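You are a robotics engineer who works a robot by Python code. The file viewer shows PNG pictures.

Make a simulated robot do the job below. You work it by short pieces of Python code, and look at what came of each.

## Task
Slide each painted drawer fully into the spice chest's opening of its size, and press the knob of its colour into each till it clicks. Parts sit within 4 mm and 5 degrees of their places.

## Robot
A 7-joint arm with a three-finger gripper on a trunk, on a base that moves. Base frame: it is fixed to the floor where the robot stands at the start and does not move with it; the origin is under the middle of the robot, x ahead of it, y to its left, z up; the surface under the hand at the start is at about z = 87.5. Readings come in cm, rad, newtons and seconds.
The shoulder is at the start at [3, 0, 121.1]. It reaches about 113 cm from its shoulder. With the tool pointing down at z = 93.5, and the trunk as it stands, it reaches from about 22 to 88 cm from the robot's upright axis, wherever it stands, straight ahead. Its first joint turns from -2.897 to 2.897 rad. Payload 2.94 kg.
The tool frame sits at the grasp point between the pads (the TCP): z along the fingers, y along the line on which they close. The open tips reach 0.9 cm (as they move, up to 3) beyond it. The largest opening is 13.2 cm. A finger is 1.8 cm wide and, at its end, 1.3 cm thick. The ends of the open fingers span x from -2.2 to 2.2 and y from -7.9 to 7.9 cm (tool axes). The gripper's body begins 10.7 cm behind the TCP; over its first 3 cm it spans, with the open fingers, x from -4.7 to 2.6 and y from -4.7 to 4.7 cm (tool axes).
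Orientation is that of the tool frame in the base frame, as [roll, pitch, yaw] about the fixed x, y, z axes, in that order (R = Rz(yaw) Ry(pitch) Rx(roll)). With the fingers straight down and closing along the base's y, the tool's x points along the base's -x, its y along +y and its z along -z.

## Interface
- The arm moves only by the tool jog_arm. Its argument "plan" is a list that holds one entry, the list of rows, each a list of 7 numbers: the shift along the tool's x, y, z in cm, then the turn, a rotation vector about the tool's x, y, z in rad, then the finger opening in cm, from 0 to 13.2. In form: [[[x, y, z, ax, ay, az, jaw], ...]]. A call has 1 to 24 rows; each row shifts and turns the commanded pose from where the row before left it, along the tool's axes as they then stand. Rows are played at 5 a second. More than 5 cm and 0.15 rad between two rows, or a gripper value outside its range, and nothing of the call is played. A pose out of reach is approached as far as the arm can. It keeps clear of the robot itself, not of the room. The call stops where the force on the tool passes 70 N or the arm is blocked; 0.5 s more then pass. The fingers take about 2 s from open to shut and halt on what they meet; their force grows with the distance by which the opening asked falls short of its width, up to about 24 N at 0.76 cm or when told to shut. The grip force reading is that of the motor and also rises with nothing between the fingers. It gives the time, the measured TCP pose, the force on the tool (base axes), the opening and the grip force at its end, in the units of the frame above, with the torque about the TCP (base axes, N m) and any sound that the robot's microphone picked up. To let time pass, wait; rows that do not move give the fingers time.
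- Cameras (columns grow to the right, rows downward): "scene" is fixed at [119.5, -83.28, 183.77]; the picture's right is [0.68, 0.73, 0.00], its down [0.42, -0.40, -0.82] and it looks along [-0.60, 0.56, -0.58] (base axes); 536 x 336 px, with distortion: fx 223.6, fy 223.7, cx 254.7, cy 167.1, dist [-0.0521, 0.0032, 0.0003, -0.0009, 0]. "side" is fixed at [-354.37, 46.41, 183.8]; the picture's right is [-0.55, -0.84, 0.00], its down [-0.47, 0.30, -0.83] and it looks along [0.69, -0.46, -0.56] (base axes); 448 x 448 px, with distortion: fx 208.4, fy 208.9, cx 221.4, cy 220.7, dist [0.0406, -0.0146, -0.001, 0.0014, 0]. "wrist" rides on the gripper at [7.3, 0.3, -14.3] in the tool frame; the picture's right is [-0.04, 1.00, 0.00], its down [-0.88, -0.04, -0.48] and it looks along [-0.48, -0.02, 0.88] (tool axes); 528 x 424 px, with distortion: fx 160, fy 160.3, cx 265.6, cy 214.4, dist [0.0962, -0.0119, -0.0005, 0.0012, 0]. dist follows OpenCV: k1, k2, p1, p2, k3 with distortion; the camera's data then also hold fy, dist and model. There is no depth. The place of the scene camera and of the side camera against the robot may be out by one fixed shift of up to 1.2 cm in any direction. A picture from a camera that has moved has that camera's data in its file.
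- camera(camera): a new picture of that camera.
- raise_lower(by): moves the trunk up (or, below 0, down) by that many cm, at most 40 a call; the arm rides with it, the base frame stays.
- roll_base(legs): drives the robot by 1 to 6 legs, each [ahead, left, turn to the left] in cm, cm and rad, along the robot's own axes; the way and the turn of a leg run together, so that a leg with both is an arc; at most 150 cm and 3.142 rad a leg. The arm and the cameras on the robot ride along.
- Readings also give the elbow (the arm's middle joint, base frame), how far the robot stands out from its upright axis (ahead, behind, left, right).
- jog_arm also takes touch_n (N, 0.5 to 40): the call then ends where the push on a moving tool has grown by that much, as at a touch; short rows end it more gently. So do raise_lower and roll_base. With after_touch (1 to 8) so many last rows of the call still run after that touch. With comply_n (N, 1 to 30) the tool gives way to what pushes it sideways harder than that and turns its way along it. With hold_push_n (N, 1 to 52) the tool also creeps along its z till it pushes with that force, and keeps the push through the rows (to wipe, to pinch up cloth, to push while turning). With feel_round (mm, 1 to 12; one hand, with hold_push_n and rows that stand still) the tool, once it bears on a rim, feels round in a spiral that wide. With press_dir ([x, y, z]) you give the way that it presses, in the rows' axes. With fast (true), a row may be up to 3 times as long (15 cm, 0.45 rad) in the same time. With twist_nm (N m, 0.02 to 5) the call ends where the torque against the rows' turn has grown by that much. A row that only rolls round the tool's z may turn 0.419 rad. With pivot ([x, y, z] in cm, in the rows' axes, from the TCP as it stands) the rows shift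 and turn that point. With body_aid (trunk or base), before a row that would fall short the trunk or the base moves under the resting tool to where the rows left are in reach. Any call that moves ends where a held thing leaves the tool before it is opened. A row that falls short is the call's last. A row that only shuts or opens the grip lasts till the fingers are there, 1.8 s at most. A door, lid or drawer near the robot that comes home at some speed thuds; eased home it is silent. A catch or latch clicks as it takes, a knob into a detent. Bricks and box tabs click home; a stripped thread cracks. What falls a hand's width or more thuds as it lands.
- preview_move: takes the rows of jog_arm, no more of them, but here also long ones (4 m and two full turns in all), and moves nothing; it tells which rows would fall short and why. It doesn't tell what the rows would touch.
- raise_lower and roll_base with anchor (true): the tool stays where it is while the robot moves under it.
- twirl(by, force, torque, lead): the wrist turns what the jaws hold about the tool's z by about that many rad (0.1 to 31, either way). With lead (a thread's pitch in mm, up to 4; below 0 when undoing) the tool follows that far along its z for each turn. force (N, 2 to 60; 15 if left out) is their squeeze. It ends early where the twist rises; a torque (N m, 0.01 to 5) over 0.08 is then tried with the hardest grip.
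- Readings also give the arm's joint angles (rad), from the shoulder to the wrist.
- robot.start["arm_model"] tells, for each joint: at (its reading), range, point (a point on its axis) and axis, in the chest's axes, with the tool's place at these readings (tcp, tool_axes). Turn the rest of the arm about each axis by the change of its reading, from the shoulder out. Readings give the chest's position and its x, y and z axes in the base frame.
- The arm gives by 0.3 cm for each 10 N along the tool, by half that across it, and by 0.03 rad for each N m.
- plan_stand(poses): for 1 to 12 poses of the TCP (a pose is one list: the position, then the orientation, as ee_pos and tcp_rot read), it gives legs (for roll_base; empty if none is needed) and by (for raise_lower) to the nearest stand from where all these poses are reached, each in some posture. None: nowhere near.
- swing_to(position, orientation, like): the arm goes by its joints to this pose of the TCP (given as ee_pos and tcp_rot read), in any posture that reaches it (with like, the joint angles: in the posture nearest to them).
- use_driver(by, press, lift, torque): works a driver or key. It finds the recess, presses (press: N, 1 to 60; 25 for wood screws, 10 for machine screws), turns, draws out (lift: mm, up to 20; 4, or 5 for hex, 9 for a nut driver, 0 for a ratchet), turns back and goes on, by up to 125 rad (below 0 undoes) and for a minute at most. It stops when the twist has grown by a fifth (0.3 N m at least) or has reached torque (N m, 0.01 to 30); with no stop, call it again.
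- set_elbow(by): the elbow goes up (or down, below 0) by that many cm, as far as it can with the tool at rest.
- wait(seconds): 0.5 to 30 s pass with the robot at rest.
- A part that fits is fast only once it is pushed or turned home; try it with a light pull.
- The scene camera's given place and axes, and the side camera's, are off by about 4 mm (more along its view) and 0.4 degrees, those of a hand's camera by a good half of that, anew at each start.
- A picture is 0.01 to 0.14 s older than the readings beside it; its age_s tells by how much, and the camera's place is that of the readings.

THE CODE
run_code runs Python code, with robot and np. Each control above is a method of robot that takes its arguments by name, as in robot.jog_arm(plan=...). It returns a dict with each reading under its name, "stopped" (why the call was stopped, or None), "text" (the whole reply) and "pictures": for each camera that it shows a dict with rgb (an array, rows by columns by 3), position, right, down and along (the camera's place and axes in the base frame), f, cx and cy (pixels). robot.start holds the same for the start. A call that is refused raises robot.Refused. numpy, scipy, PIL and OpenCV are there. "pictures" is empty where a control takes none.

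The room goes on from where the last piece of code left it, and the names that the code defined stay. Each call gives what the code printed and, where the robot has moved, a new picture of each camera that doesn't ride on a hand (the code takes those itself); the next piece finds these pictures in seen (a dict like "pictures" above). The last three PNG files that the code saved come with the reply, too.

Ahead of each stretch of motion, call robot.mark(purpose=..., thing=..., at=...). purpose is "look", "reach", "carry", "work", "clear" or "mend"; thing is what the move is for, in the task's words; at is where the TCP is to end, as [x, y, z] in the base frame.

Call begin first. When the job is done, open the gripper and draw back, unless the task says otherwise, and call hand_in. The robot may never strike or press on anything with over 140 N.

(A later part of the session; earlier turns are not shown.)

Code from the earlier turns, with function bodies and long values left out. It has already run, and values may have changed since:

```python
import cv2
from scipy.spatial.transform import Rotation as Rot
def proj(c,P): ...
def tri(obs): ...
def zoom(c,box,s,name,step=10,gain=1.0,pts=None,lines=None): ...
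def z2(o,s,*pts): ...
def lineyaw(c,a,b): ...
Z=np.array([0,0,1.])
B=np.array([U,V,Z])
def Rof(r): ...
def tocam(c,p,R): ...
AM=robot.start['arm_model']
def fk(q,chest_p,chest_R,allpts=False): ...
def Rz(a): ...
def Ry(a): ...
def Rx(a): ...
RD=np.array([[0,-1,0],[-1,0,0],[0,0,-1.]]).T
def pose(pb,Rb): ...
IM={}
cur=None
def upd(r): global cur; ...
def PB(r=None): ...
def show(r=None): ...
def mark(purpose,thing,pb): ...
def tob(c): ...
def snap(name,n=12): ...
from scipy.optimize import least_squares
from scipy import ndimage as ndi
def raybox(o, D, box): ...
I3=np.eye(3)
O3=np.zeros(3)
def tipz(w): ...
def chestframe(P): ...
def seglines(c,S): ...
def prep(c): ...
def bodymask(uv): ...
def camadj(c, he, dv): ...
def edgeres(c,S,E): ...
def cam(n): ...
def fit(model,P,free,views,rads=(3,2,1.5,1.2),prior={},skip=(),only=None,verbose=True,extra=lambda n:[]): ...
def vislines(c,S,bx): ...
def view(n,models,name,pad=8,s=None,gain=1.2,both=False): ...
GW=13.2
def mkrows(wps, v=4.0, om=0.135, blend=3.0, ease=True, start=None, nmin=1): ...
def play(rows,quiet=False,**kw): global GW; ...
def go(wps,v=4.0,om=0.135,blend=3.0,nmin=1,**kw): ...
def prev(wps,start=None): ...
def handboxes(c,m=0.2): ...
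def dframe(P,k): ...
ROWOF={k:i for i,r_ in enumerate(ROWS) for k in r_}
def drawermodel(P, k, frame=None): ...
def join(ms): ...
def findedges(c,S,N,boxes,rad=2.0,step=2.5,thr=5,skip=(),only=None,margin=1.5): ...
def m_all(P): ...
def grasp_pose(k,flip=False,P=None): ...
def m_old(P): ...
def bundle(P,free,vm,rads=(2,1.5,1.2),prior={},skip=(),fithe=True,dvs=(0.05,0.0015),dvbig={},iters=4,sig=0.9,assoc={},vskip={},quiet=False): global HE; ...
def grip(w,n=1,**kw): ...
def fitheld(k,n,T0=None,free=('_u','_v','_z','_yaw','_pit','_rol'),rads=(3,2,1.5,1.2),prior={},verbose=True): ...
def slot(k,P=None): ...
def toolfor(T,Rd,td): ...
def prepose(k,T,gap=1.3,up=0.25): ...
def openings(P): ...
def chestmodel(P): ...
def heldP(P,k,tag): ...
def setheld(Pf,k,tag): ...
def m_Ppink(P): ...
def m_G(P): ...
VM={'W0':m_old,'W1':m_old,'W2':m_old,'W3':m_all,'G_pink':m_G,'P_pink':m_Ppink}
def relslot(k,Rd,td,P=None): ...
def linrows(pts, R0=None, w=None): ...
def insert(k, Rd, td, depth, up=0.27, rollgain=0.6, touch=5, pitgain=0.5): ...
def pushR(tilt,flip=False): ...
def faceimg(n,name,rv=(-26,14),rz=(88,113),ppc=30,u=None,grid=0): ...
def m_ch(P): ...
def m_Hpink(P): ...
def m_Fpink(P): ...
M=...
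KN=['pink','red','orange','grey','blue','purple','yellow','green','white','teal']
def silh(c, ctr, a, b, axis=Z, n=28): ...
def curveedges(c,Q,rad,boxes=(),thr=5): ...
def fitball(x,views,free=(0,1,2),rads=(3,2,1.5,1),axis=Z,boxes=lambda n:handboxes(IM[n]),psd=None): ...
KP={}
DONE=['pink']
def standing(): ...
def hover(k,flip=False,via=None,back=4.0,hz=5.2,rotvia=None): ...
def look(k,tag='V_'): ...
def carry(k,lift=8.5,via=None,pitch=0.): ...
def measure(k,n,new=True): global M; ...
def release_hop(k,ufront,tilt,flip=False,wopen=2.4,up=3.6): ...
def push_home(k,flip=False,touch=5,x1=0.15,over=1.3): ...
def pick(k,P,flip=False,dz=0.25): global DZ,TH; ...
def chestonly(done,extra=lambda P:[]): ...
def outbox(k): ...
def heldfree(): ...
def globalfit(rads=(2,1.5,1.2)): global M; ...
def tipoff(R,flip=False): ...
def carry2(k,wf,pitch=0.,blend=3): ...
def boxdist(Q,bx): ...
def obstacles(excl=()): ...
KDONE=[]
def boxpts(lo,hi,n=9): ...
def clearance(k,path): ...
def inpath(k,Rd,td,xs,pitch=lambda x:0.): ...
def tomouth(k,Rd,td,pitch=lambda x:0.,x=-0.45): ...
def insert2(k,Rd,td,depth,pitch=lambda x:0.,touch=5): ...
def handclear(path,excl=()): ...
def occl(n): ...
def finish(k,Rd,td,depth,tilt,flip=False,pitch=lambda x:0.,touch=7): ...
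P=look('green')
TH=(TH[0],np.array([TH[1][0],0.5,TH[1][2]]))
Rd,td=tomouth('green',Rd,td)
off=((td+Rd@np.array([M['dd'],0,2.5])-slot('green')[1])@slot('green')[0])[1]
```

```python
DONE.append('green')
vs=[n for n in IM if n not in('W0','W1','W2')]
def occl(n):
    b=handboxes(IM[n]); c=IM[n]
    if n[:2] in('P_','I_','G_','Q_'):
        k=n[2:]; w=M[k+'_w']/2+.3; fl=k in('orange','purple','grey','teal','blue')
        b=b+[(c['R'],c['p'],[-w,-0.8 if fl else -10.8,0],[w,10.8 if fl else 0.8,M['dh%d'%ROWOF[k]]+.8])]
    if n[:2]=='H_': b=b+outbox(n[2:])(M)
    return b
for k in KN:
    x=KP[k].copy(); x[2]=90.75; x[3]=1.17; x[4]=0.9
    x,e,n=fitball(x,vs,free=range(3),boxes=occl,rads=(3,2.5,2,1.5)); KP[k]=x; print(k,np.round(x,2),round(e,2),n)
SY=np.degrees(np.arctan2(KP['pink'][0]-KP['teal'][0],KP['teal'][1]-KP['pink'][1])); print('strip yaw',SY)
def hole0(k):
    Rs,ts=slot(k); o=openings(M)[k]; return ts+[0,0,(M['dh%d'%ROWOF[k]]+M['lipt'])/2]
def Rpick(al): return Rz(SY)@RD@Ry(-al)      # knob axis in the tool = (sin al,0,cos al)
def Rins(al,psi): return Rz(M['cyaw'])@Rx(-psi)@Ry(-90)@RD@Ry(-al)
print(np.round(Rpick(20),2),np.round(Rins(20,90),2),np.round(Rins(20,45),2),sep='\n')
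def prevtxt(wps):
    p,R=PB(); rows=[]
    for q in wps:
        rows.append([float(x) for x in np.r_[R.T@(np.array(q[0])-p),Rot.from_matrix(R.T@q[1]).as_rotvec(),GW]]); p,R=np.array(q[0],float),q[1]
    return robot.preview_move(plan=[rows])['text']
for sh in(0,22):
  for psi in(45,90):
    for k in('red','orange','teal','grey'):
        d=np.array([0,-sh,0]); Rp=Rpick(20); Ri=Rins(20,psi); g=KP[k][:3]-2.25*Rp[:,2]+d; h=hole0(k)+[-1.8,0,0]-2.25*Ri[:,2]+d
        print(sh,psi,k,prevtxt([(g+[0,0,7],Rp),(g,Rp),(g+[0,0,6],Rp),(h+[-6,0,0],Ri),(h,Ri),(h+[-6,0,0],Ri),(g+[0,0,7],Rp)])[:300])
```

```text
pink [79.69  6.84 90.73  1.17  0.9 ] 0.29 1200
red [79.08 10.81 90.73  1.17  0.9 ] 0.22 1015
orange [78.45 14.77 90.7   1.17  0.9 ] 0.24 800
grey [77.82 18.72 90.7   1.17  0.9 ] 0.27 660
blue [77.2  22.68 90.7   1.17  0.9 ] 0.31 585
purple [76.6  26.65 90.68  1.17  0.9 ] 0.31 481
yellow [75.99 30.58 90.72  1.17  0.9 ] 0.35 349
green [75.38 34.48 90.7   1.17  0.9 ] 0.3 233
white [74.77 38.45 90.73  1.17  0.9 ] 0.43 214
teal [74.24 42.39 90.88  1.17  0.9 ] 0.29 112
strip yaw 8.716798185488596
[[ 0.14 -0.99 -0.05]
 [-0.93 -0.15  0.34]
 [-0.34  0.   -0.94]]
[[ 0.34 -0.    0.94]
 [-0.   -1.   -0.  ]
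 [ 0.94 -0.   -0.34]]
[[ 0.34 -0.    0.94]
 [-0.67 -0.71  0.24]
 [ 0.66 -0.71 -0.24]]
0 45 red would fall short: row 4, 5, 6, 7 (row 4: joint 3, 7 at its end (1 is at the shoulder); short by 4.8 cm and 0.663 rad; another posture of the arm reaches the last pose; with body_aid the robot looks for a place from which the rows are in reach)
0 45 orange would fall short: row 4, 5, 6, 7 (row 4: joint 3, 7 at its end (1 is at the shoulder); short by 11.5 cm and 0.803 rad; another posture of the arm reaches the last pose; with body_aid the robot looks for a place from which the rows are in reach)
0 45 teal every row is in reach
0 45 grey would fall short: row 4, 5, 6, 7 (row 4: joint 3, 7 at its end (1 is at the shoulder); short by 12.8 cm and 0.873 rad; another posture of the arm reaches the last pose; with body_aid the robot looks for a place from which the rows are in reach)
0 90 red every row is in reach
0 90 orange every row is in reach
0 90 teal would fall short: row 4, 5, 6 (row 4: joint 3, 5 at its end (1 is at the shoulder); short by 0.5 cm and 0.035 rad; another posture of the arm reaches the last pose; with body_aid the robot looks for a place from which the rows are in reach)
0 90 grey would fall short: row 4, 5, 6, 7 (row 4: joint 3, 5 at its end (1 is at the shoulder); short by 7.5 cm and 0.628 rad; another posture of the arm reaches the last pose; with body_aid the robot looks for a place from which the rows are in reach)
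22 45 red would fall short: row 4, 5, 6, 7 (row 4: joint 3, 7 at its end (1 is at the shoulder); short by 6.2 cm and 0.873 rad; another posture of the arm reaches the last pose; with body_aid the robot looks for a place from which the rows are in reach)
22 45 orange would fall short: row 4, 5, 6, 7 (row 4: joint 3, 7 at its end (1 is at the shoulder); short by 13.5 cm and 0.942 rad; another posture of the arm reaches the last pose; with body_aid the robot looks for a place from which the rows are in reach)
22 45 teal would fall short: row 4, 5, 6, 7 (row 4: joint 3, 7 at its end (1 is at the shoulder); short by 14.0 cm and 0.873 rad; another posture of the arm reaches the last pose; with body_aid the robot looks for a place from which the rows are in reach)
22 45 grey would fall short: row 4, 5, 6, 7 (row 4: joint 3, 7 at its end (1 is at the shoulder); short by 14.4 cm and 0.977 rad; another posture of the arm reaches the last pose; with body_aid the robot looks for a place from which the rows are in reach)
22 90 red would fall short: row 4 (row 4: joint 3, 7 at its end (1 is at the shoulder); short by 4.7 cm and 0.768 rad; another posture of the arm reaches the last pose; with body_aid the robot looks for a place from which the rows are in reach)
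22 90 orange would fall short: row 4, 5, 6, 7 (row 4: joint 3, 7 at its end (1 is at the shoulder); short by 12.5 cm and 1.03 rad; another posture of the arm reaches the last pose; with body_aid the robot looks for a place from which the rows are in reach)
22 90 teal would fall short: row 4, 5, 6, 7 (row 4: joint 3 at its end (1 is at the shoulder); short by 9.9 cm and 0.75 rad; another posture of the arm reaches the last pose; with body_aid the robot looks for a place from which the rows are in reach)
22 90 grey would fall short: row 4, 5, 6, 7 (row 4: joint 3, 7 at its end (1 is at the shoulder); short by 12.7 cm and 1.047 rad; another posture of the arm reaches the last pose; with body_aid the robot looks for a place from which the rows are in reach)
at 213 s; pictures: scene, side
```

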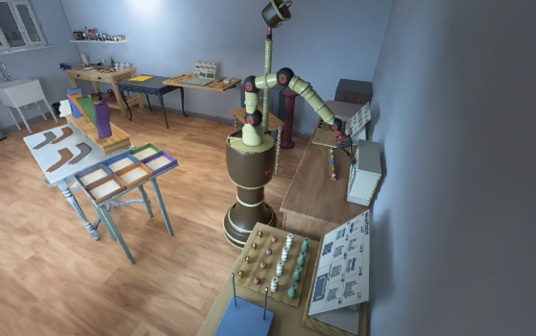

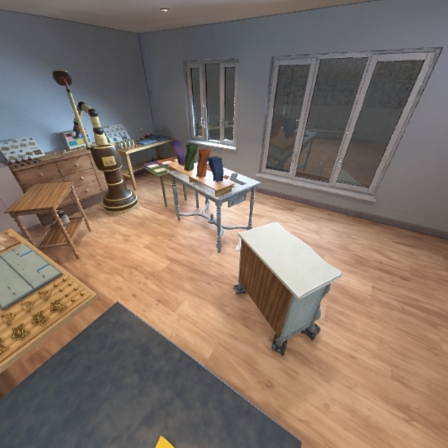

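```python
CP=B@np.array(cur['chest position']); CR=B@np.array(cur['chest axes']).T; print(CP)
AX=np.array(AM['axis']);AX/=np.linalg.norm(AX,axis=1,keepdims=True); PT=np.array(AM['point']); QR=np.array(AM['range']); Q0=np.array(AM['at'])
def rodr(a,t):
    K=np.array([[0,-a[2],a[1]],[a[2],0,-a[0]],[-a[1],a[0],0]]); return I3+np.sin(t)*K+(1-np.cos(t))*K@K
def fkj(q,cp):
    R=CR.copy(); t=cp.copy(); ps=[];ax=[]
    for i in range(7):
        ps.append(R@PT[i]+t); ax.append(R@AX[i]); Ri=rodr(AX[i],q[i]-Q0[i]); t=t+R@(PT[i]-Ri@PT[i]); R=R@Ri
    p=R@np.array(AM['tcp'])+t; ps=np.array(ps);ax=np.array(ax)
    return p,R@np.array(AM['tool_axes']).T,np.r_[np.cross(ax,p-ps).T/100,ax.T],ps
def track(q,path,cp):
    q=np.array(q,float); out=[]
    for p,R,_ in path:
        for it in range(6):
            pc,Rc,J,_=fkj(q,cp); e=np.r_[(p-pc)/100,Rot.from_matrix(R@Rc.T).as_rotvec()]
            q=q+np.clip(J.T@np.linalg.solve(J@J.T+1e-5*np.eye(6),e),-.4,.4)
        out.append(q.copy())
    return np.array(out)
def Rpick(al,flip=False): return Rz(SY+(180 if flip else 0))@RD@Ry(-al)
def cyc(k,al,psi,flip,q,cp,start):
    Rp=Rpick(al,flip); Ri=Rins(al,psi); g=KP[k][:3]-2.25*Rp[:,2]; h=hole0(k)+[-1.8,0,0]-2.25*Ri[:,2]
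    wps=[(g+[0,0,6],Rp),(g,Rp)]; _,p1=mkrows(wps,start=start,ease=False); a=track(q,p1,cp)
    _,p2=mkrows([(g+[0,0,5],Rp),(h+[-6,0,0],Ri),(h,Ri)],start=(g,Rp),ease=False); b=track(a[-1],p2,cp)
    return a[-1],b,(h,Ri)
np.set_printoptions(precision=2,suppress=True,linewidth=160)
for flip,sh,psi in[(False,0,90),(False,0,135),(False,-15,135),(False,-20,120),(True,0,45),(True,15,45),(True,25,60),(True,25,90),(True,35,90)]:
    print('flip',flip,'shift',sh,'psi',psi)
    for k in('red','orange','teal','grey'):
        cp=CP+[0,sh,0]; q=np.array([-.4,.2,.8,1.2,0,.9,1.57 if flip else -1.57]); p_,R_,_,_=fkj(q,cp)
        a,b,_=cyc(k,20,psi,flip,q,cp,(p_,Rot.from_matrix(R_).as_matrix()))
        print('  ',k,a,b[-1],'min j6 %.2f'%np.abs(b[:,5]).min(),'margin %.2f'%np.minimum(b-QR[:,0],QR[:,1]-b).min())
```

```text
[ 15.97356968  10.861343   120.8       ]
flip False shift 0 psi 90
   red [-0.29  0.39  0.86  1.12  0.42  0.92 -2.14] [-0.62 -0.89  2.46  0.42 -1.9   0.2  -1.17] min j6 0.20 margin -0.83
   orange [-0.35  0.36  0.88  1.14  0.44  0.89 -2.1 ] [-0.04 -0.33  1.59  1.12 -0.71 -0.56 -2.65] min j6 0.02 margin 0.04
   teal [-0.8   0.35  0.89  1.13  0.51  0.75 -1.71] [-0.58 -0.39  2.47  0.16 -2.69  0.34 -0.37] min j6 0.34 margin -0.92
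   grey [-0.41  0.34  0.89  1.16  0.46  0.86 -2.06] [-0.08 -0.22  2.45 -0.03 -0.91 -0.41 -2.4 ] min j6 0.02 margin -1.04
flip False shift 0 psi 135
   red [-0.29  0.39  0.86  1.12  0.42  0.92 -2.14] [-0.77 -0.23  1.52  1.18 -2.29  0.82 -1.32] min j6 0.66 margin 0.11
   orange [-0.35  0.36  0.88  1.14  0.44  0.89 -2.1 ] [-0.19 -0.75  2.36  0.49 -3.06  0.29 -0.89] min j6 0.29 margin -0.71
   teal [-0.8   0.35  0.89  1.13  0.51  0.75 -1.71] [-0.73  0.13  1.48  1.11 -2.47  0.98 -1.08] min j6 0.74 margin 0.13
   grey [-0.41  0.34  0.89  1.16  0.46  0.86 -2.06] [-0.23 -0.22  2.15  0.52 -3.04  0.63 -0.89] min j6 0.50 margin -0.56
flip False shift -15 psi 135
   red [-0.52  0.38  0.87  1.12  0.47  0.85 -1.95] [-1.04  0.11  1.18  1.2  -2.01  0.97 -1.41] min j6 0.81 margin 0.44
   orange [-0.59  0.38  0.88  1.12  0.48  0.83 -1.9 ] [-0.53 -0.36  1.63  1.2  -2.59  0.72 -1.16] min j6 0.68 margin 0.01
   teal [-1.01  0.55  0.77  0.93  0.45  0.78 -1.45] [-1.01  0.38  1.19  1.13 -2.16  1.05 -1.19] min j6 0.82 margin 0.43
   grey [-0.65  0.38  0.88  1.11  0.49  0.81 -1.84] [-0.57 -0.01  1.67  1.01 -2.63  0.91 -1.04] min j6 0.66 margin -0.06
flip False shift -20 psi 120
   red [-0.6   0.4   0.86  1.09  0.48  0.83 -1.87] [-1.08  0.11  1.2   1.12 -1.95  0.88 -1.24] min j6 0.75 margin 0.42
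   orange [-0.67  0.4   0.86  1.09  0.49  0.82 -1.82] [-0.6  -0.46  1.73  1.11 -2.5   0.59 -1.  ] min j6 0.59 margin -0.09
   teal [-1.06  0.64  0.71  0.85  0.43  0.81 -1.36] [-1.05  0.35  1.22  1.05 -2.12  0.95 -1.  ] min j6 0.84 margin 0.39
   grey [-0.73  0.42  0.86  1.07  0.49  0.8  -1.76] [-0.64 -0.11  1.79  0.91 -2.59  0.78 -0.84] min j6 0.58 margin -0.17
flip True shift 0 psi 45
   red [-0.61  0.32  0.91  1.18 -0.49  0.81  1.96] [-0.46 -0.53  1.87  1.02  2.77  0.57  1.08] min j6 0.56 margin -0.23
   orange [-0.67  0.33  0.9   1.17 -0.48  0.84  2.01] [ 0.09 -0.04  1.33  1.22  2.13  0.91  1.36] min j6 0.66 margin 0.29
   teal [-1.09  0.57  0.75  0.95 -0.35  1.08  2.28] [-0.41 -0.3   2.37  0.26  2.67  0.57  1.16] min j6 0.37 margin -0.83
   grey [-0.74  0.34  0.89  1.16 -0.46  0.86  2.06] [0.06 0.17 1.52 0.96 2.25 0.98 1.21] min j6 0.57 margin 0.08
flip True shift 15 psi 45
   red [-0.36  0.29  0.93  1.19 -0.53  0.72  1.75] [-0.13 -0.17  1.4   1.31  2.4   0.84  1.22] min j6 0.73 margin 0.23
   orange [-0.42  0.27  0.94  1.21 -0.53  0.73  1.82] [0.31 0.3  1.   1.16 1.89 1.02 1.48] min j6 0.74 margin 0.61
   teal [-0.89  0.34  0.89  1.16 -0.43  0.91  2.18] [-0.08 -0.01  1.77  0.83  2.38  0.89  1.2 ] min j6 0.49 margin -0.17
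   grey [-0.49  0.26  0.94  1.23 -0.52  0.75  1.88] [0.29 0.49 1.12 0.99 1.99 1.06 1.32] min j6 0.67 margin 0.47
flip True shift 25 psi 60
   red [-0.19  0.33  0.91  1.15 -0.53  0.69  1.59] [ 0.03 -0.11  1.34  1.26  2.23  0.79  1.08] min j6 0.70 margin 0.29
   orange [-0.25  0.29  0.93  1.19 -0.54  0.69  1.66] [0.41 0.42 0.91 1.02 1.76 0.96 1.37] min j6 0.72 margin 0.70
   teal [-0.74  0.24  0.95  1.26 -0.48  0.82  2.09] [0.07 0.06 1.68 0.81 2.23 0.84 1.03] min j6 0.46 margin -0.09
   grey [-0.32  0.26  0.95  1.22 -0.54  0.7   1.73] [0.39 0.6  1.01 0.88 1.87 0.98 1.19] min j6 0.65 margin 0.57
flip True shift 25 psi 90
   red [-0.19  0.33  0.91  1.15 -0.53  0.69  1.59] [-0.07 -0.49  1.85  0.91  2.33  0.46  0.63] min j6 0.45 margin -0.22
   orange [-0.25  0.29  0.93  1.19 -0.54  0.69  1.66] [0.35 0.21 1.18 0.92 1.88 0.75 0.84] min j6 0.55 margin 0.42
   teal [-0.74  0.24  0.95  1.26 -0.48  0.82  2.09] [-0.02 -0.2   2.31  0.15  2.24  0.48  0.7 ] min j6 0.23 margin -0.81
   grey [-0.32  0.26  0.95  1.22 -0.54  0.7   1.73] [0.33 0.38 1.37 0.69 2.02 0.79 0.67] min j6 0.45 margin 0.21
flip True shift 35 psi 90
   red [-0.04  0.41  0.87  1.07 -0.49  0.67  1.4 ] [ 0.12 -0.17  1.49  1.05  2.19  0.63  0.65] min j6 0.57 margin 0.14
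   orange [-0.09  0.36  0.9   1.12 -0.51  0.67  1.48] [0.46 0.48 0.92 0.85 1.72 0.82 0.96] min j6 0.64 margin 0.67
   teal [-0.56  0.18  0.98  1.31 -0.53  0.74  1.97] [0.15 0.04 1.85 0.51 2.17 0.66 0.64] min j6 0.32 margin -0.29
   grey [-0.15  0.31  0.93  1.17 -0.53  0.66  1.56] [0.44 0.64 1.05 0.69 1.86 0.83 0.78] min j6 0.55 margin 0.53
at 213 s; pictures: none, as the robot has not moved
```

```python
for d,psi in[((-7,22,0),50),((-7,25,0),50),((-7,25,-10),50),((-10,25,0),50)]:
    print(d,psi); d=np.array(d,float)
    for k in('red','orange','teal','grey','yellow'):
        cp=CP+d; q=np.array([-.4,.2,.8,1.2,0,.9,1.57]); p_,R_,_,_=fkj(q,cp)
        a,b,_=cyc(k,20,psi,True,q,cp,(p_,Rot.from_matrix(R_).as_matrix()))
        Rp=Rpick(20,True); Ri=Rins(20,psi); g=KP[k][:3]-2.25*Rp[:,2]-d; h=hole0(k)+[-1.8,0,0]-2.25*Ri[:,2]-d
        t=prevtxt([(np.array([75,8,104]),Rz(-90)@RD),(g+[0,0,7],Rp),(g,Rp),(g+[0,0,6],Rp),(h+[-6,0,0],Ri),(h,Ri),(h+[-6,0,0],Ri),(g+[0,0,7],Rp)])[:100]
        print('  ',k,a,b[-1],'min j6 %.2f'%np.abs(b[:,5]).min(),'margin %.2f'%np.minimum(b-QR[:,0],QR[:,1]-b).min(),t)
```

```text
(-7, 22, 0) 50
   red [-0.26  0.5   0.8   0.98 -0.47  0.79  1.58] [-0.05  0.08  1.25  1.12  2.26  0.78  1.27] min j6 0.78 margin 0.36 every row is in reach
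   orange [-0.32  0.47  0.82  1.02 -0.48  0.8   1.65] [0.31 0.55 0.83 0.92 1.79 0.95 1.58] min j6 0.84 margin 0.75 every row is in reach
   teal [-0.75  0.44  0.83  1.06 -0.44  0.92  2.03] [-0.02  0.3   1.47  0.76  2.27  0.84  1.2 ] min j6 0.56 margin 0.09 every row is in reach
   grey [-0.38  0.45  0.84  1.04 -0.49  0.8   1.71] [0.29 0.74 0.91 0.79 1.9  0.97 1.41] min j6 0.78 margin 0.66 every row is in reach
   yellow [-0.56  0.41  0.85  1.08 -0.48  0.84  1.89] [0.16 0.52 1.17 0.83 2.08 0.92 1.29] min j6 0.67 margin 0.40 every row is in reach
(-7, 25, 0) 50
   red [-0.21  0.52  0.8   0.97 -0.47  0.79  1.54] [-0.    0.13  1.19  1.12  2.2   0.8   1.29] min j6 0.80 margin 0.42 every row is in reach
   orange [-0.27  0.48  0.82  1.01 -0.48  0.79  1.6 ] [0.35 0.62 0.77 0.88 1.74 0.96 1.62] min j6 0.83 margin 0.81 every row is in reach
   teal [-0.7   0.42  0.85  1.09 -0.45  0.89  2.  ] [0.03 0.35 1.39 0.79 2.22 0.87 1.22] min j6 0.59 margin 0.18 every row is in reach
   grey [-0.33  0.45  0.84  1.04 -0.49  0.79  1.67] [0.33 0.81 0.84 0.76 1.85 0.98 1.46] min j6 0.80 margin 0.72 every row is in reach
   yellow [-0.51  0.4   0.86  1.09 -0.48  0.83  1.85] [0.2  0.58 1.09 0.83 2.03 0.94 1.32] min j6 0.69 margin 0.48 every row is in reach
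(-7, 25, -10) 50
   red [-0.21  0.4   0.73  1.01 -0.42  0.91  1.46] [-0.    0.    1.09  1.21  2.07  0.73  1.47] min j6 0.73 margin 0.53 every row is in reach
   orange [-0.27  0.37  0.75  1.05 -0.43  0.91  1.52] [0.35 0.5  0.71 0.93 1.65 0.95 1.77] min j6 0.95 margin 0.88 every row is in reach
   teal [-0.7   0.3   0.78  1.13 -0.41  1.02  1.93] [0.03 0.16 1.31 0.97 2.15 0.81 1.32] min j6 0.69 margin 0.29 every row is in reach
   grey [-0.33  0.33  0.77  1.08 -0.43  0.92  1.59] [0.33 0.62 0.82 0.87 1.79 0.96 1.56] min j6 0.95 margin 0.76 every row is in reach
   yellow [-0.51  0.28  0.79  1.14 -0.43  0.96  1.77] [0.2  0.39 1.04 0.97 1.96 0.9  1.43] min j6 0.82 margin 0.55 every row is in reach
(-10, 25, 0) 50
   red [-0.22  0.61  0.74  0.88 -0.45  0.84  1.51] [-0.02  0.2   1.16  1.04  2.19  0.77  1.33] min j6 0.77 margin 0.44 every row is in reach
   orange [-0.28  0.57  0.76  0.92 -0.46  0.83  1.58] [0.32 0.69 0.73 0.8  1.73 0.93 1.67] min j6 0.88 margin 0.77 every row is in reach
   teal [-0.69  0.5   0.8   1.01 -0.44  0.93  1.97] [0.01 0.43 1.33 0.73 2.22 0.83 1.25] min j6 0.61 margin 0.23 every row is in reach
   grey [-0.33  0.54  0.78  0.95 -0.47  0.84  1.64] [0.3  0.87 0.79 0.69 1.84 0.95 1.51] min j6 0.84 margin 0.66 every row is in reach
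   yellow [-0.51  0.49  0.81  1.01 -0.47  0.87  1.82] [0.17 0.65 1.05 0.76 2.02 0.9  1.36] min j6 0.73 margin 0.52 every row is in reach
at 213 s; pictures: scene, side
```

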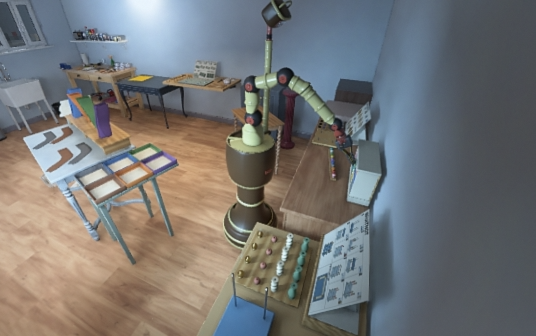

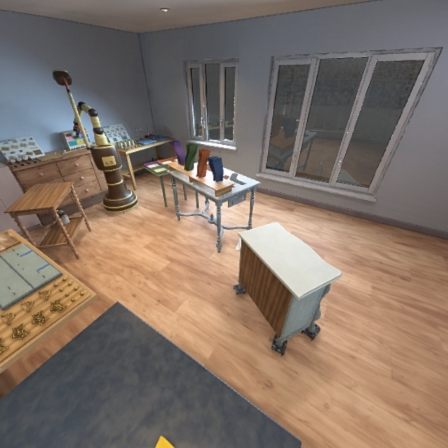

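```python
p,R=PB()
Rm=Ry(-28)@Rz(-85)@RD
wps=[(p+[-3,0,0.7],R,0.8),(np.array([80,8.5,104]),Rm,3.4)]
rows,path=mkrows(wps,blend=2); hc=handclear(path[3:]); print(hc); assert min(hc.values())>1.5
mark('clear','green drawer',wps[-1][0]); play(rows)
c=snap('C1'); zoom(c,(60,60,470,330),3,'a.png',step=20,gain=1.1)
d=B.T@np.array([-7,25,0]); hd=cur['robot x, y, heading'][2]; d=Rz(-np.degrees(hd))@d
mark('reach','green knob',PB()[0]+[-7,25,0])
upd(robot.roll_base(legs=[[float(d[0]),float(d[1]),0.]])); show()
c=snap('C2'); zoom(c,(0,60,470,330),2.8,'b.png',step=20,gain=1.1,lines=vislines(cam('C2'),*chestmodel(M)[::2]));
```

```text
{'chest': 2.8, 'cornice': 4.8, 'knob red': 8.2, 'knob pink': 8.3}
t 216.4 p [ 80.16   8.5  103.8 ] x [-0.88 -0.09 -0.47] z [ 0.47  0.01 -0.88] F [-0.3 -0.1  0. ] T [-0.04 -0.01  0.04] w 3.44 0.1 q [-0.396, -0.206, 1.126, 1.4, 0.052, 0.33, -0.161] stop None
    ["joints allow a turn about the tool's z of: [3.142, -2.793]"]
t 218.7 p [ 72.97  33.65 103.91] x [-0.88 -0.09 -0.47] z [ 0.47  0.   -0.88] F [-0.3 -0.9  0. ] T [0.01 0.03 0.01] w 3.44 0.0 q [-0.394, -0.204, 1.126, 1.4, 0.056, 0.33, -0.168] stop None
at 219 s; pictures: scene, side, a.png, b.png
```

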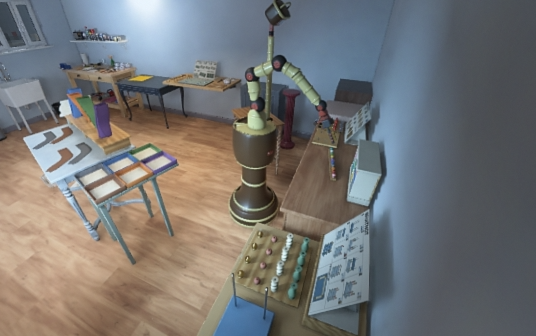

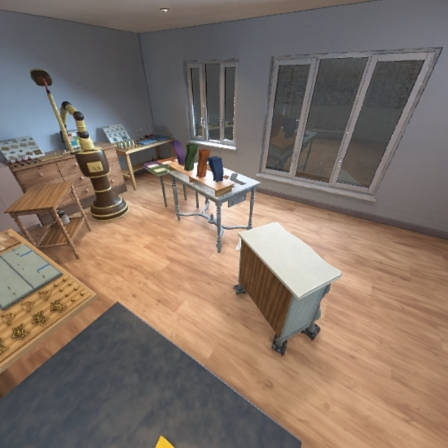

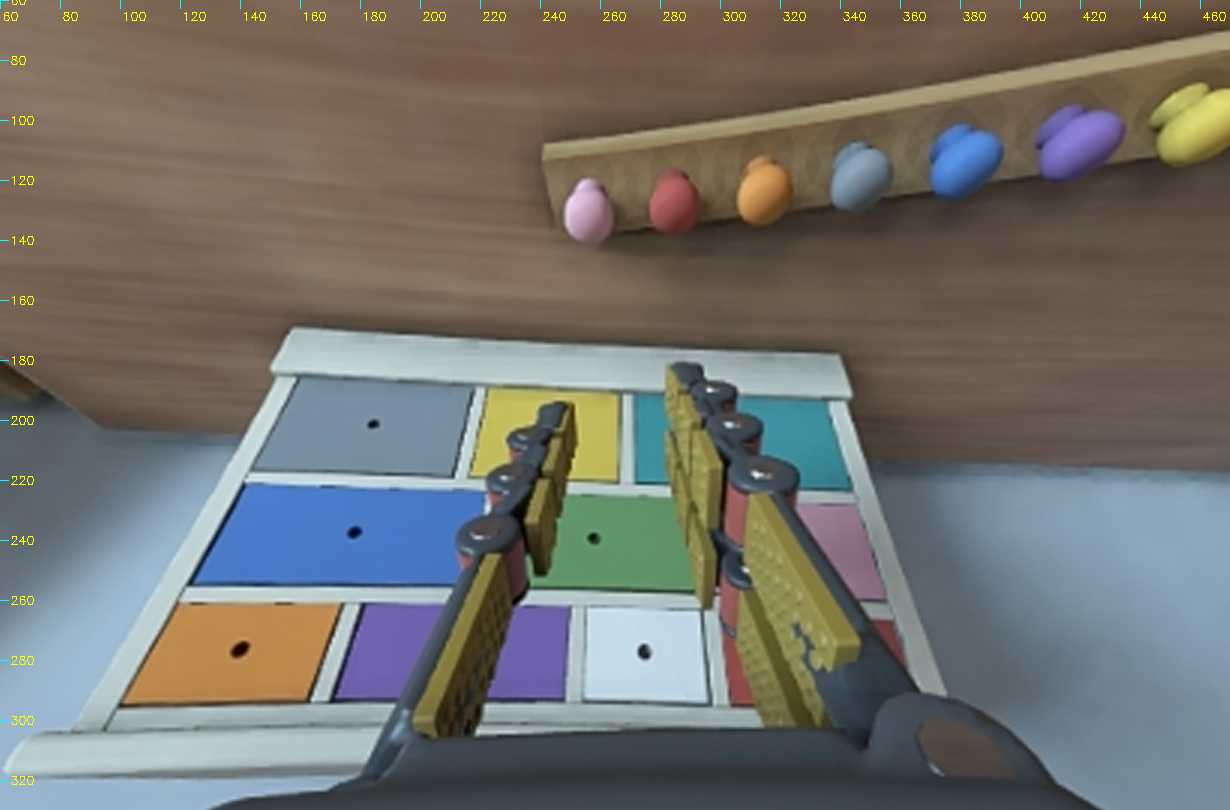

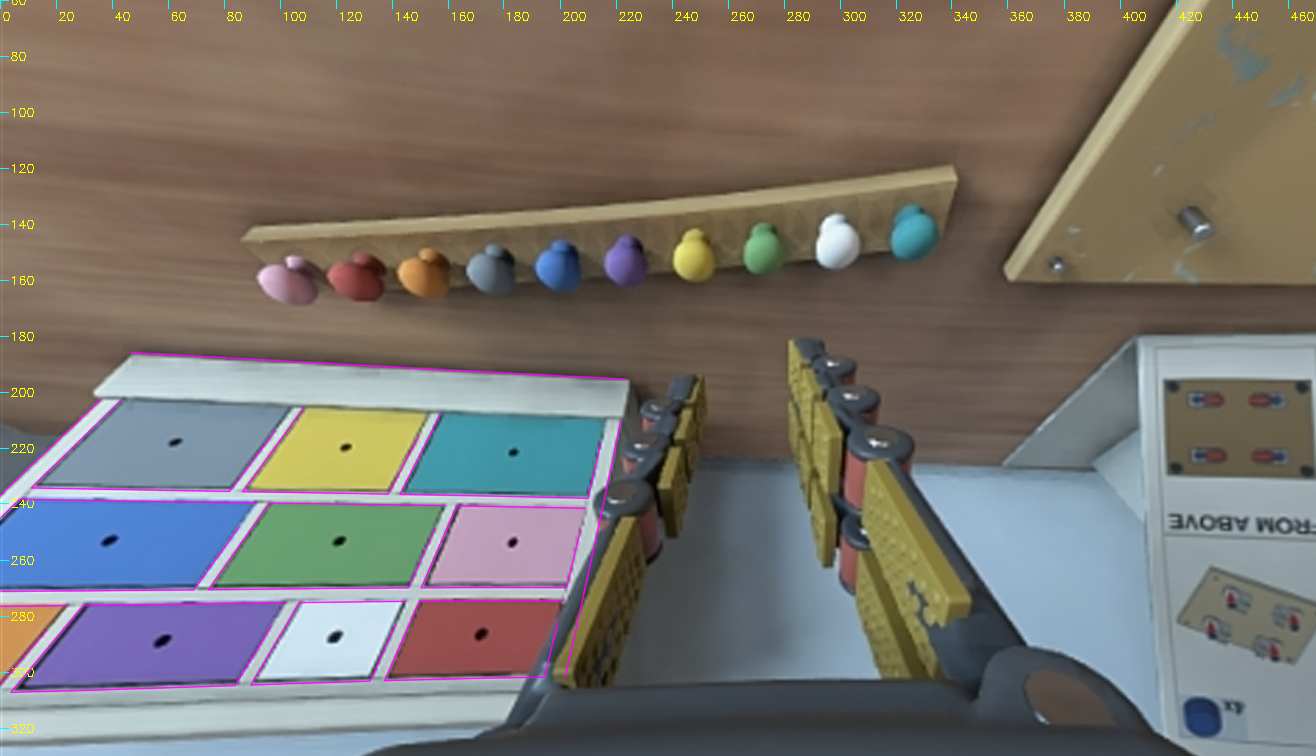

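```python
import io,contextlib
def alignview(n,extra=lambda P:[],rads=(3,2,1.5),dvs=(0.1,0.002),skip=('pl_b',)):
    def m(P):
        a=chestmodel(P); return a[0],a[1],a[2]+extra(P)
    with contextlib.redirect_stdout(io.StringIO()) as buf:
        bundle(M,[],{n:m},rads=rads,fithe=False,skip=skip,dvs=dvs,sig=0.7)
    return buf.getvalue().strip()
def facept(vz,du=0.05):
    Rs,t=chestframe(M); vz=np.atleast_2d(vz); return t+np.c_[np.full(len(vz),du),vz[:,0]-M['cv'],vz[:,1]]@Rs.T
def findhole(n,vz,r=0.29,search=0.5,boxes=None):
    c=cam(n); ctr=facept(vz)[0]; t=np.arange(24)*2*np.pi/24
    ring=facept(np.array(vz)+0.55*np.c_[np.cos(t),np.sin(t)]); D=ring-c['position']; L=np.linalg.norm(D,axis=1); uv=proj(c,ring)
    if bodymask(uv).any() or (uv<4).any() or (uv>[523,419]).any(): return None
    if boxes is None: boxes=occl(n)
    if any((raybox(c['position'],D/L[:,None],b)<L).any() for b in boxes): return None
    g=np.arange(-1,1.001,0.025); A,Bz=np.meshgrid(g,g); q=proj(c,facept(np.c_[A.ravel()+vz[0],Bz.ravel()+vz[1]])).astype(np.float32)
    im=cv2.remap(prep(c),q[:,0].reshape(A.shape),q[:,1].reshape(A.shape),cv2.INTER_CUBIC); bg=np.median(im[np.hypot(A,Bz)>0.75],0)
    d=np.clip((bg-im)@bg/(bg@bg),0,None); d[np.hypot(A,Bz)>search+r]=0
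    if d.max()<0.2: return None
    w=np.clip((d-0.12)/(min(d.max()*0.6,0.4)-0.12),0,1); lab,_=ndi.label(w>0); w=w*(lab==lab.flat[np.argmax(d)])
    res=np.abs(np.cross(uv[6]-uv[18],uv[0]-uv[12]))**.5/1.1
    return vz[0]+(w*A).sum()/w.sum(),vz[1]+(w*Bz).sum()/w.sum(),np.sqrt(w.sum()*0.025**2/np.pi),res
order=['pink','white','red','orange','purple','grey','teal','blue','yellow','green']
HV={}
for i,k in enumerate(order):
    for pre in('F_','H_','P_'):
        n=pre+k
        if n in IM: HV[n]=order[:i]
HV['C1']=order; HV['C2']=order
for n in HV:
    if n not in VM: print(alignview(n,lambda P,n=n:occl(n)))
HO={}
for k in order:
    h=hole0(k)[1:]; h[0]=M['cv']+sum(openings(M)[k][:2])/2; obs=[(n,findhole(n,h)) for n,ks in HV.items() if k in ks]; obs=[(n,o) for n,o in obs if o]
    a=np.array([o for n,o in obs]); w=a[:,3]**2; HO[k]=(a[:,:2]*w[:,None]).sum(0)/w.sum()
    print(k,HO[k],'vs centre',HO[k]-h,'sd',a[:,:2].std(0),'r %.2f'%np.median(a[:,2]),len(a))
```

```text
F_grey 534 med 0.29 [ 0.05 -0.07  0.06] [ 0.8 -1.1 -0.9]
F_teal 399 med 0.26 [ 0.09 -0.05  0.01] [-0.6 -1.8 -2.8]
H_teal 508 med 0.25 [-0.02 -0.05  0.15] [ 0.8 -1.1 -0.1]
F_blue 459 med 0.13 [ 0.08 -0.06 -0.07] [-0.5 -2.2 -1.8]
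H_blue 463 med 0.15 [-0.05 -0.13 -0.08] [-0.2 -2.4 -1.5]
F_yellow 607 med 0.28 [-0.06 -0.   -0.09] [-1.6  2.7 -0.2]
H_yellow 701 med 0.20 [0.06 0.05 0.02] [ 1.4 -0.3 -0.2]
F_green 473 med 0.12 [-0.   -0.08 -0.06] [0.6 0.  0.8]
H_green 495 med 0.12 [-0.04 -0.07 -0.01] [ 0.5  0.3 -0.4]
C1 435 med 0.20 [ 0.02 -0.01  0.  ] [ 0.6 -0.5 -1.9]
C2 519 med 0.21 [ 0.04 -0.02  0.06] [-0.2 -1.  -0.8]
pink [ 18.28 102.03] vs centre [ 0.11 -0.08] sd [0.03 0.12] r 0.36 6
white [ 10.21 107.75] vs centre [-0.09 -0.02] sd [0.03 0.09] r 0.36 12
red [ 18.25 107.8 ] vs centre [-0.04  0.03] sd [0.03 0.02] r 0.36 4
orange [ -7.91 107.8 ] vs centre [-0.09  0.03] sd [0.04 0.  ] r 0.37 4
purple [  1.75 108.07] vs centre [0.15 0.31] sd [0.07 0.2 ] r 0.35 10
grey [-6.08 94.99] vs centre [-0.06  0.07] sd [0.01 0.02] r 0.36 9
teal [16.2  94.95] vs centre [0.02 0.04] sd [0. 0.] r 0.38 1
blue [ -4.95 102.08] vs centre [ 0.07 -0.02] sd [0.01 0.01] r 0.36 8
yellow [ 4.51 94.97] vs centre [-0.07  0.05] sd [0.03 0.01] r 0.35 2
green [  7.57 102.08] vs centre [-0.02 -0.02] sd [0.01 0.01] r 0.37 2
at 219 s; pictures: none, as the robot has not moved
```

```python
h=np.array([1.6,107.8]); print([(n,np.round(findhole(n,h)[:3],2)) for n,ks in HV.items() if 'purple' in ks and findhole(n,h)])
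for k in order: HO[k][1]=[94.97,102.08,107.79][ROWOF[k]]
AL=20; PSI=50; ZC=2.3
KA=np.array([np.sin(np.radians(AL)),0,np.cos(np.radians(AL))])
RP=Rpick(AL,True); RI=Rins(AL,PSI)
def kgrasp(k): return np.r_[KP[k][:2],90.72]-ZC*RP[:,2]
def klook(k):
    n='KV_'+k; c=snap(n); x0=KP[k].copy(); x0[2]=90.72
    x,e,m=fitball(x0,[n],free=(0,1),rads=(3,2,1.5,1.2)); print('knob at',x[:3],'moved',x[:2]-x0[:2],round(e,2),m)
    cc=cam(n); zoom(c,(200,130,330,250),7,'a.png',gain=1.2,lines=[proj(cc,silh(cc,x[:3],x[3],x[4]))])
    return x
g=kgrasp('green'); mark('reach','green knob',g)
wps=[(g+[0,0,7.5],RP,3.6),(g+[0,0,3.6],RP,3.6)]
rows,path=mkrows(wps); print(handclear(path)); play(rows)
x=klook('green')
```

```text
[('F_grey', array([  1.88, 108.46,   0.14])), ('F_blue', array([  1.65, 107.8 ,   0.36])), ('H_blue', array([  1.65, 107.79,   0.36])), ('P_blue', array([  1.64, 107.78,   0.36])), ('F_yellow', array([  1.65, 107.8 ,   0.35])), ('H_yellow', array([  1.65, 107.8 ,   0.36])), ('F_green', array([  1.64, 107.78,   0.35])), ('H_green', array([  1.63, 107.79,   0.35])), ('P_green', array([  1.64, 107.77,   0.35])), ('C2', array([  1.63, 107.8 ,   0.37]))]
{'knob green': 1.2, 'knob white': 1.4, 'knob yellow': 2.6, 'knob teal': 5.0}
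t 222.0 p [75.05 35.51 96.52] x [-0.14  0.93 -0.35] z [ 0.06 -0.34 -0.94] F [-0.  -0.3 -0.2] T [-0.01 -0.    0.01] w 3.53 0.1 q [-0.578, 0.211, 1.122, 0.89, -0.438, 0.96, 1.836] stop None
    ["joints allow a turn about the tool's z of: [1.222, -4.887]"]
knob at [75.29 34.67 90.72] moved [-0.09  0.2 ] 0.13 28
at 222 s; pictures: scene, side, a.png
```

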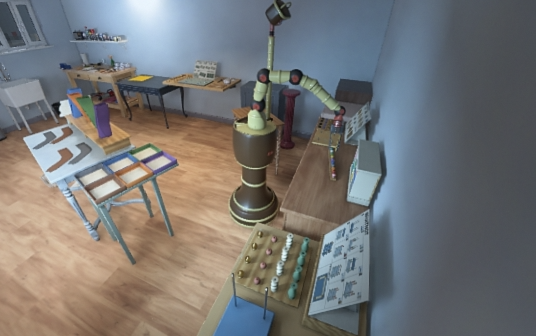

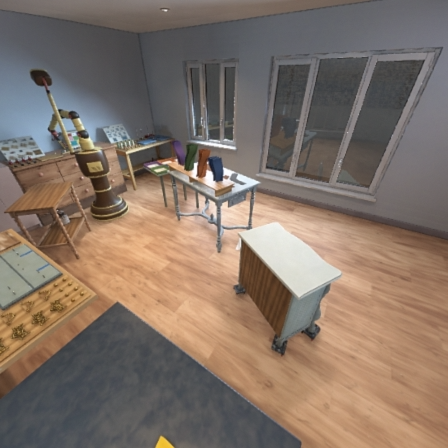

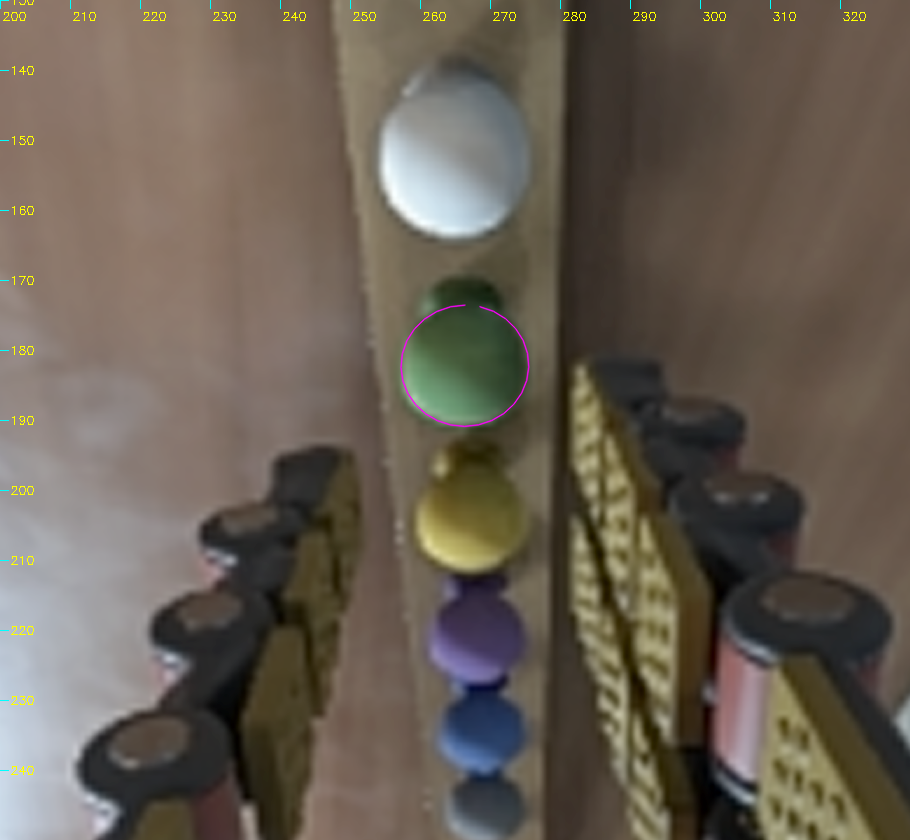

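```python
HO['purple'][0]=1.645
# regular row of knobs
A=np.array([KP[k][:2] for k in KN]); idx=np.arange(10); co=np.polyfit(idx[:8],A[:8],1); print(co,np.linalg.norm(co[0]))
KROW={k:np.r_[co[0]*i+co[1],90.72] for i,k in enumerate(KN)}
def rowfit(n,ks,rads=(3,2,1.5,1.2),zsd=0.15):
    c=cam(n); d=np.zeros(3); bx=handboxes(c)
    for rad in rads:
        Es={k:curveedges(c,silh(c,KROW[k]+d,1.17,0.9),rad,bx) for k in ks}
        def f(y):
            r=[y/np.array([3,3,zsd])*0.3]
            for k,E in Es.items():
                if len(E): r.append(((proj(c,silh(c,KROW[k]+y,1.17,0.9))[E[:,0].astype(int)]-E[:,1:3])*E[:,3:5]).sum(1)*E[:,5])
            return np.concatenate(r)
        s=least_squares(f,d,loss='soft_l1',f_scale=0.3); d=s.x
    return d,np.median(np.abs(s.fun[3:])),len(s.fun)-3
for n in('C1','C2','KV_green','V_blue','H_green','H_teal'): print(n,rowfit(n,KN))
```

```text
[[-0.62  3.95]
 [79.69  6.86]] 3.9993319047526583
C1 (array([-0.02,  0.03, -0.01]), np.float64(0.18890509866367522), 217)
C2 (array([-0.04,  0.02, -0.06]), np.float64(0.14226504870958334), 273)
KV_green (array([-0.07,  0.05, -0.1 ]), np.float64(0.16197756931149487), 280)
V_blue (array([ 0.01, -0.02, -0.11]), np.float64(0.16936438623586603), 139)
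H_green (array([-0.03, -0.08,  0.11]), np.float64(0.17489971162836143), 68)
H_teal (array([ 0.01,  0.03, -0.02]), np.float64(0.15685310357525192), 139)
at 222 s; pictures: none, as the robot has not moved
```

```python
def kleft(): return [k for k in KN if k not in KDONE]
def kpick(k):
    d,e,m=rowfit('KV_'+k,kleft(),zsd=0.1); print('offset',d,round(e,2),m)
    g=KROW[k]+d*[1,1,0.6]-ZC*RP[:,2]
    go([(g+[0,0,1.2],RP,3.6),(g,RP,3.6)],v=1.6,blend=0.5)
    grip(0); c=snap('KG_'+k); print('target was',g)
    return c
c=kpick('green')
def knobfit(n,x0,axis,free=(0,1,2),psd=None):
    return fitball(x0,[n],free=free,axis=axis,rads=(2.5,2,1.5,1.2),boxes=lambda n:handboxes(IM[n],0.0),psd=psd)
x,e,m=knobfit('KG_green',np.r_[KROW['green'],1.17,0.9],Z,free=(0,1)); print(x,e,m,'in tool',c['R'].T@(x[:3]-c['p']))
cc=cam('KG_green'); zoom(c,(225,150,305,240),10,'a.png',gain=1.2,lines=[proj(cc,silh(cc,x[:3],x[3],x[4]))]);
```

```text
offset [-0.07  0.05 -0.1 ] 0.16 280
t 223.2 p [75.22 35.2  92.78] x [-0.14  0.93 -0.34] z [ 0.05 -0.34 -0.94] F [0.2 0.1 0.1] T [-0.01 -0.   -0.04] w 3.53 0.1 q [-0.571, 0.271, 1.133, 0.869, -0.443, 0.913, 1.848] stop None
    ["joints allow a turn about the tool's z of: [1.222, -4.887]"]
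t 224.1 p [75.23 35.16 92.76] x [-0.14  0.93 -0.34] z [ 0.05 -0.34 -0.94] F [ 0.4 -0.5  0. ] T [0.01 0.02 0.02] w 2.25 23.9 q [-0.571, 0.272, 1.133, 0.867, -0.443, 0.915, 1.847] stop None
    ['mean force: [0.15, -0.06, 0.16]', "joints allow a turn about the tool's z of: [1.222, -4.887]"]
target was [75.18 35.35 92.82]
[75.42 34.69 90.72  1.17  0.9 ] 0.11769545013483546 21 in tool [0.22 0.12 2.09]
at 224 s; pictures: scene, side, a.png
```

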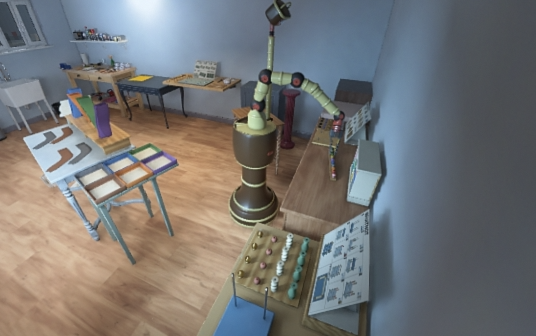

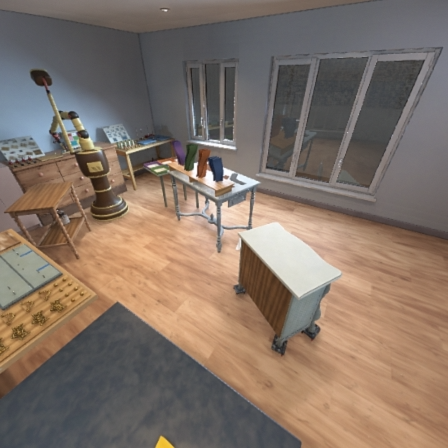

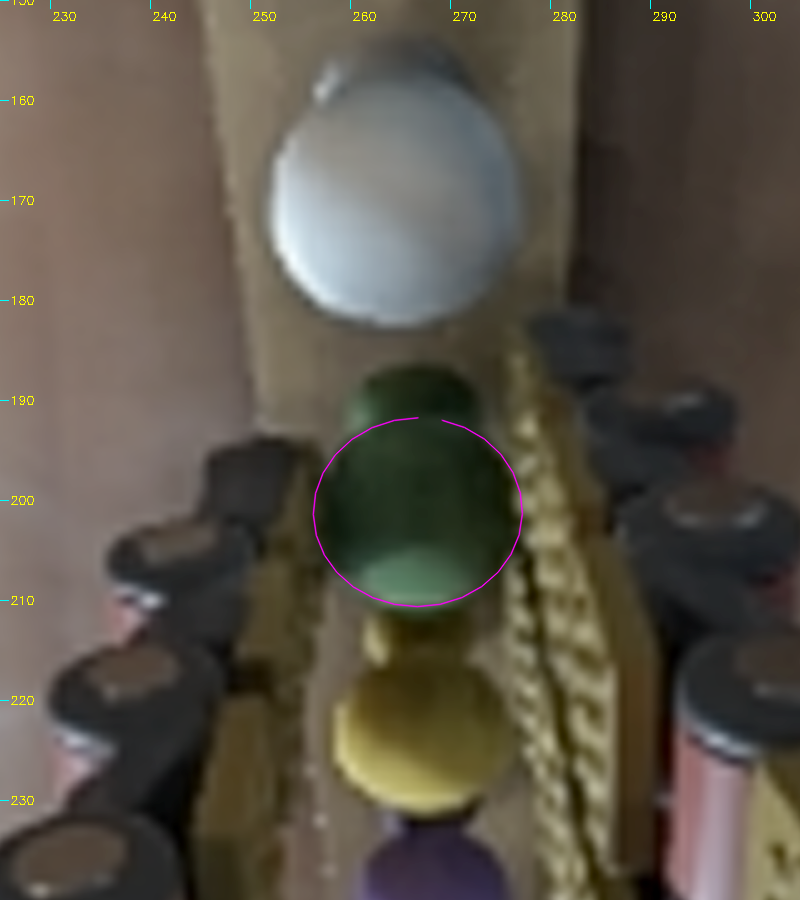

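```python
def holept(k,du=0.05): return facept(HO[k],du)[0]
UC=Rz(M['cyaw'])[:,0]
KC=np.array([0.05,0.08,2.2])   # head centre in the tool
def obstacles(excl=()):
    R,t=chestframe(M); W=M['W']
    O={'chest':(R,t,[0,0,87],[13,W,111]),'cornice':(R,t,[-0.9,-1.2,110.7],[13,W+1.2,112.7]),'plinth':(R,t,[-0.7,-0.7,87],[13,W+.7,91.45]),
       'strip':(Rz(SY),np.r_[KROW['pink'][:2],0],[-1.8,-2.1,87],[1.8,38.1,89.0]),'board':(I3,O3,[55,48,87],[79,85,91.5]),'sheet':(I3,O3,[83,62,87],[100,120,115])}
    for k in KN:
        if 'knob '+k in excl: continue
        if k in KDONE: O['set '+k]=(I3,holept(k),[-2.7,-1.1,-1.1],[0,1.1,1.1])
        else: O['knob '+k]=(I3,np.r_[KROW[k][:2],0],[-1.1,-1.1,87],[1.1,1.1,91.7])
    return O
def kcarry(k,gap=4.8):
    p,R=PB(); h=holept(k)-gap*UC-RI@KC
    wps=[(p+[0,0,2.2],R),(p+[0,0,5.0],R),(h-3.0*UC+[0,0,0.3],RI),(h,RI)]
    r1,_=mkrows(wps[:1],v=1.0,ease=False); r2,path=mkrows(wps[1:],start=wps[0],blend=2.5)
    hc=handclear([(a,b,2.3) for a,b,_ in path[1:]],['knob '+k]); print(hc); assert min(hc.values())>0.8
    mark('carry',k+' knob',h+(gap-1.8)*UC); play(r1+r2)
    return snap('KP_'+k)
c=kcarry('green')
print(alignview('KP_green',lambda P:[(c['R'],c['p'],[-1.5,-1.5,0.8],[2,1.5,5.2])]))
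cc=cam('KP_green')
zoom(c,(225,140,305,230),10,'a.png',gain=1.3,pts=proj(cc,[holept('green')]));
zoom(c,(100,40,430,330),3,'b.png',step=20,gain=1.1,lines=vislines(cc,*chestmodel(M)[::2]));
```

```text
{'chest': 3.4, 'knob white': 3.5, 'knob yellow': 3.6, 'knob purple': 4.1}
t 231.0 p [ 84.08   6.99 102.26] x [ 0.34 -0.61  0.71] z [ 0.94  0.21 -0.26] F [ 0.4 -0.5 -1. ] T [ 0.02 -0.02  0.01] w 2.25 23.8 q [0.192, 0.22, 1.395, 0.792, 1.977, 0.895, 1.424] stop None
    ["joints allow a turn about the tool's z of: [1.745, -4.538]"]
KP_green 768 med 0.18 [0.06 0.   0.19] [-2.4  0.1 -1.2]
at 231 s; pictures: scene, side, a.png, b.png
```

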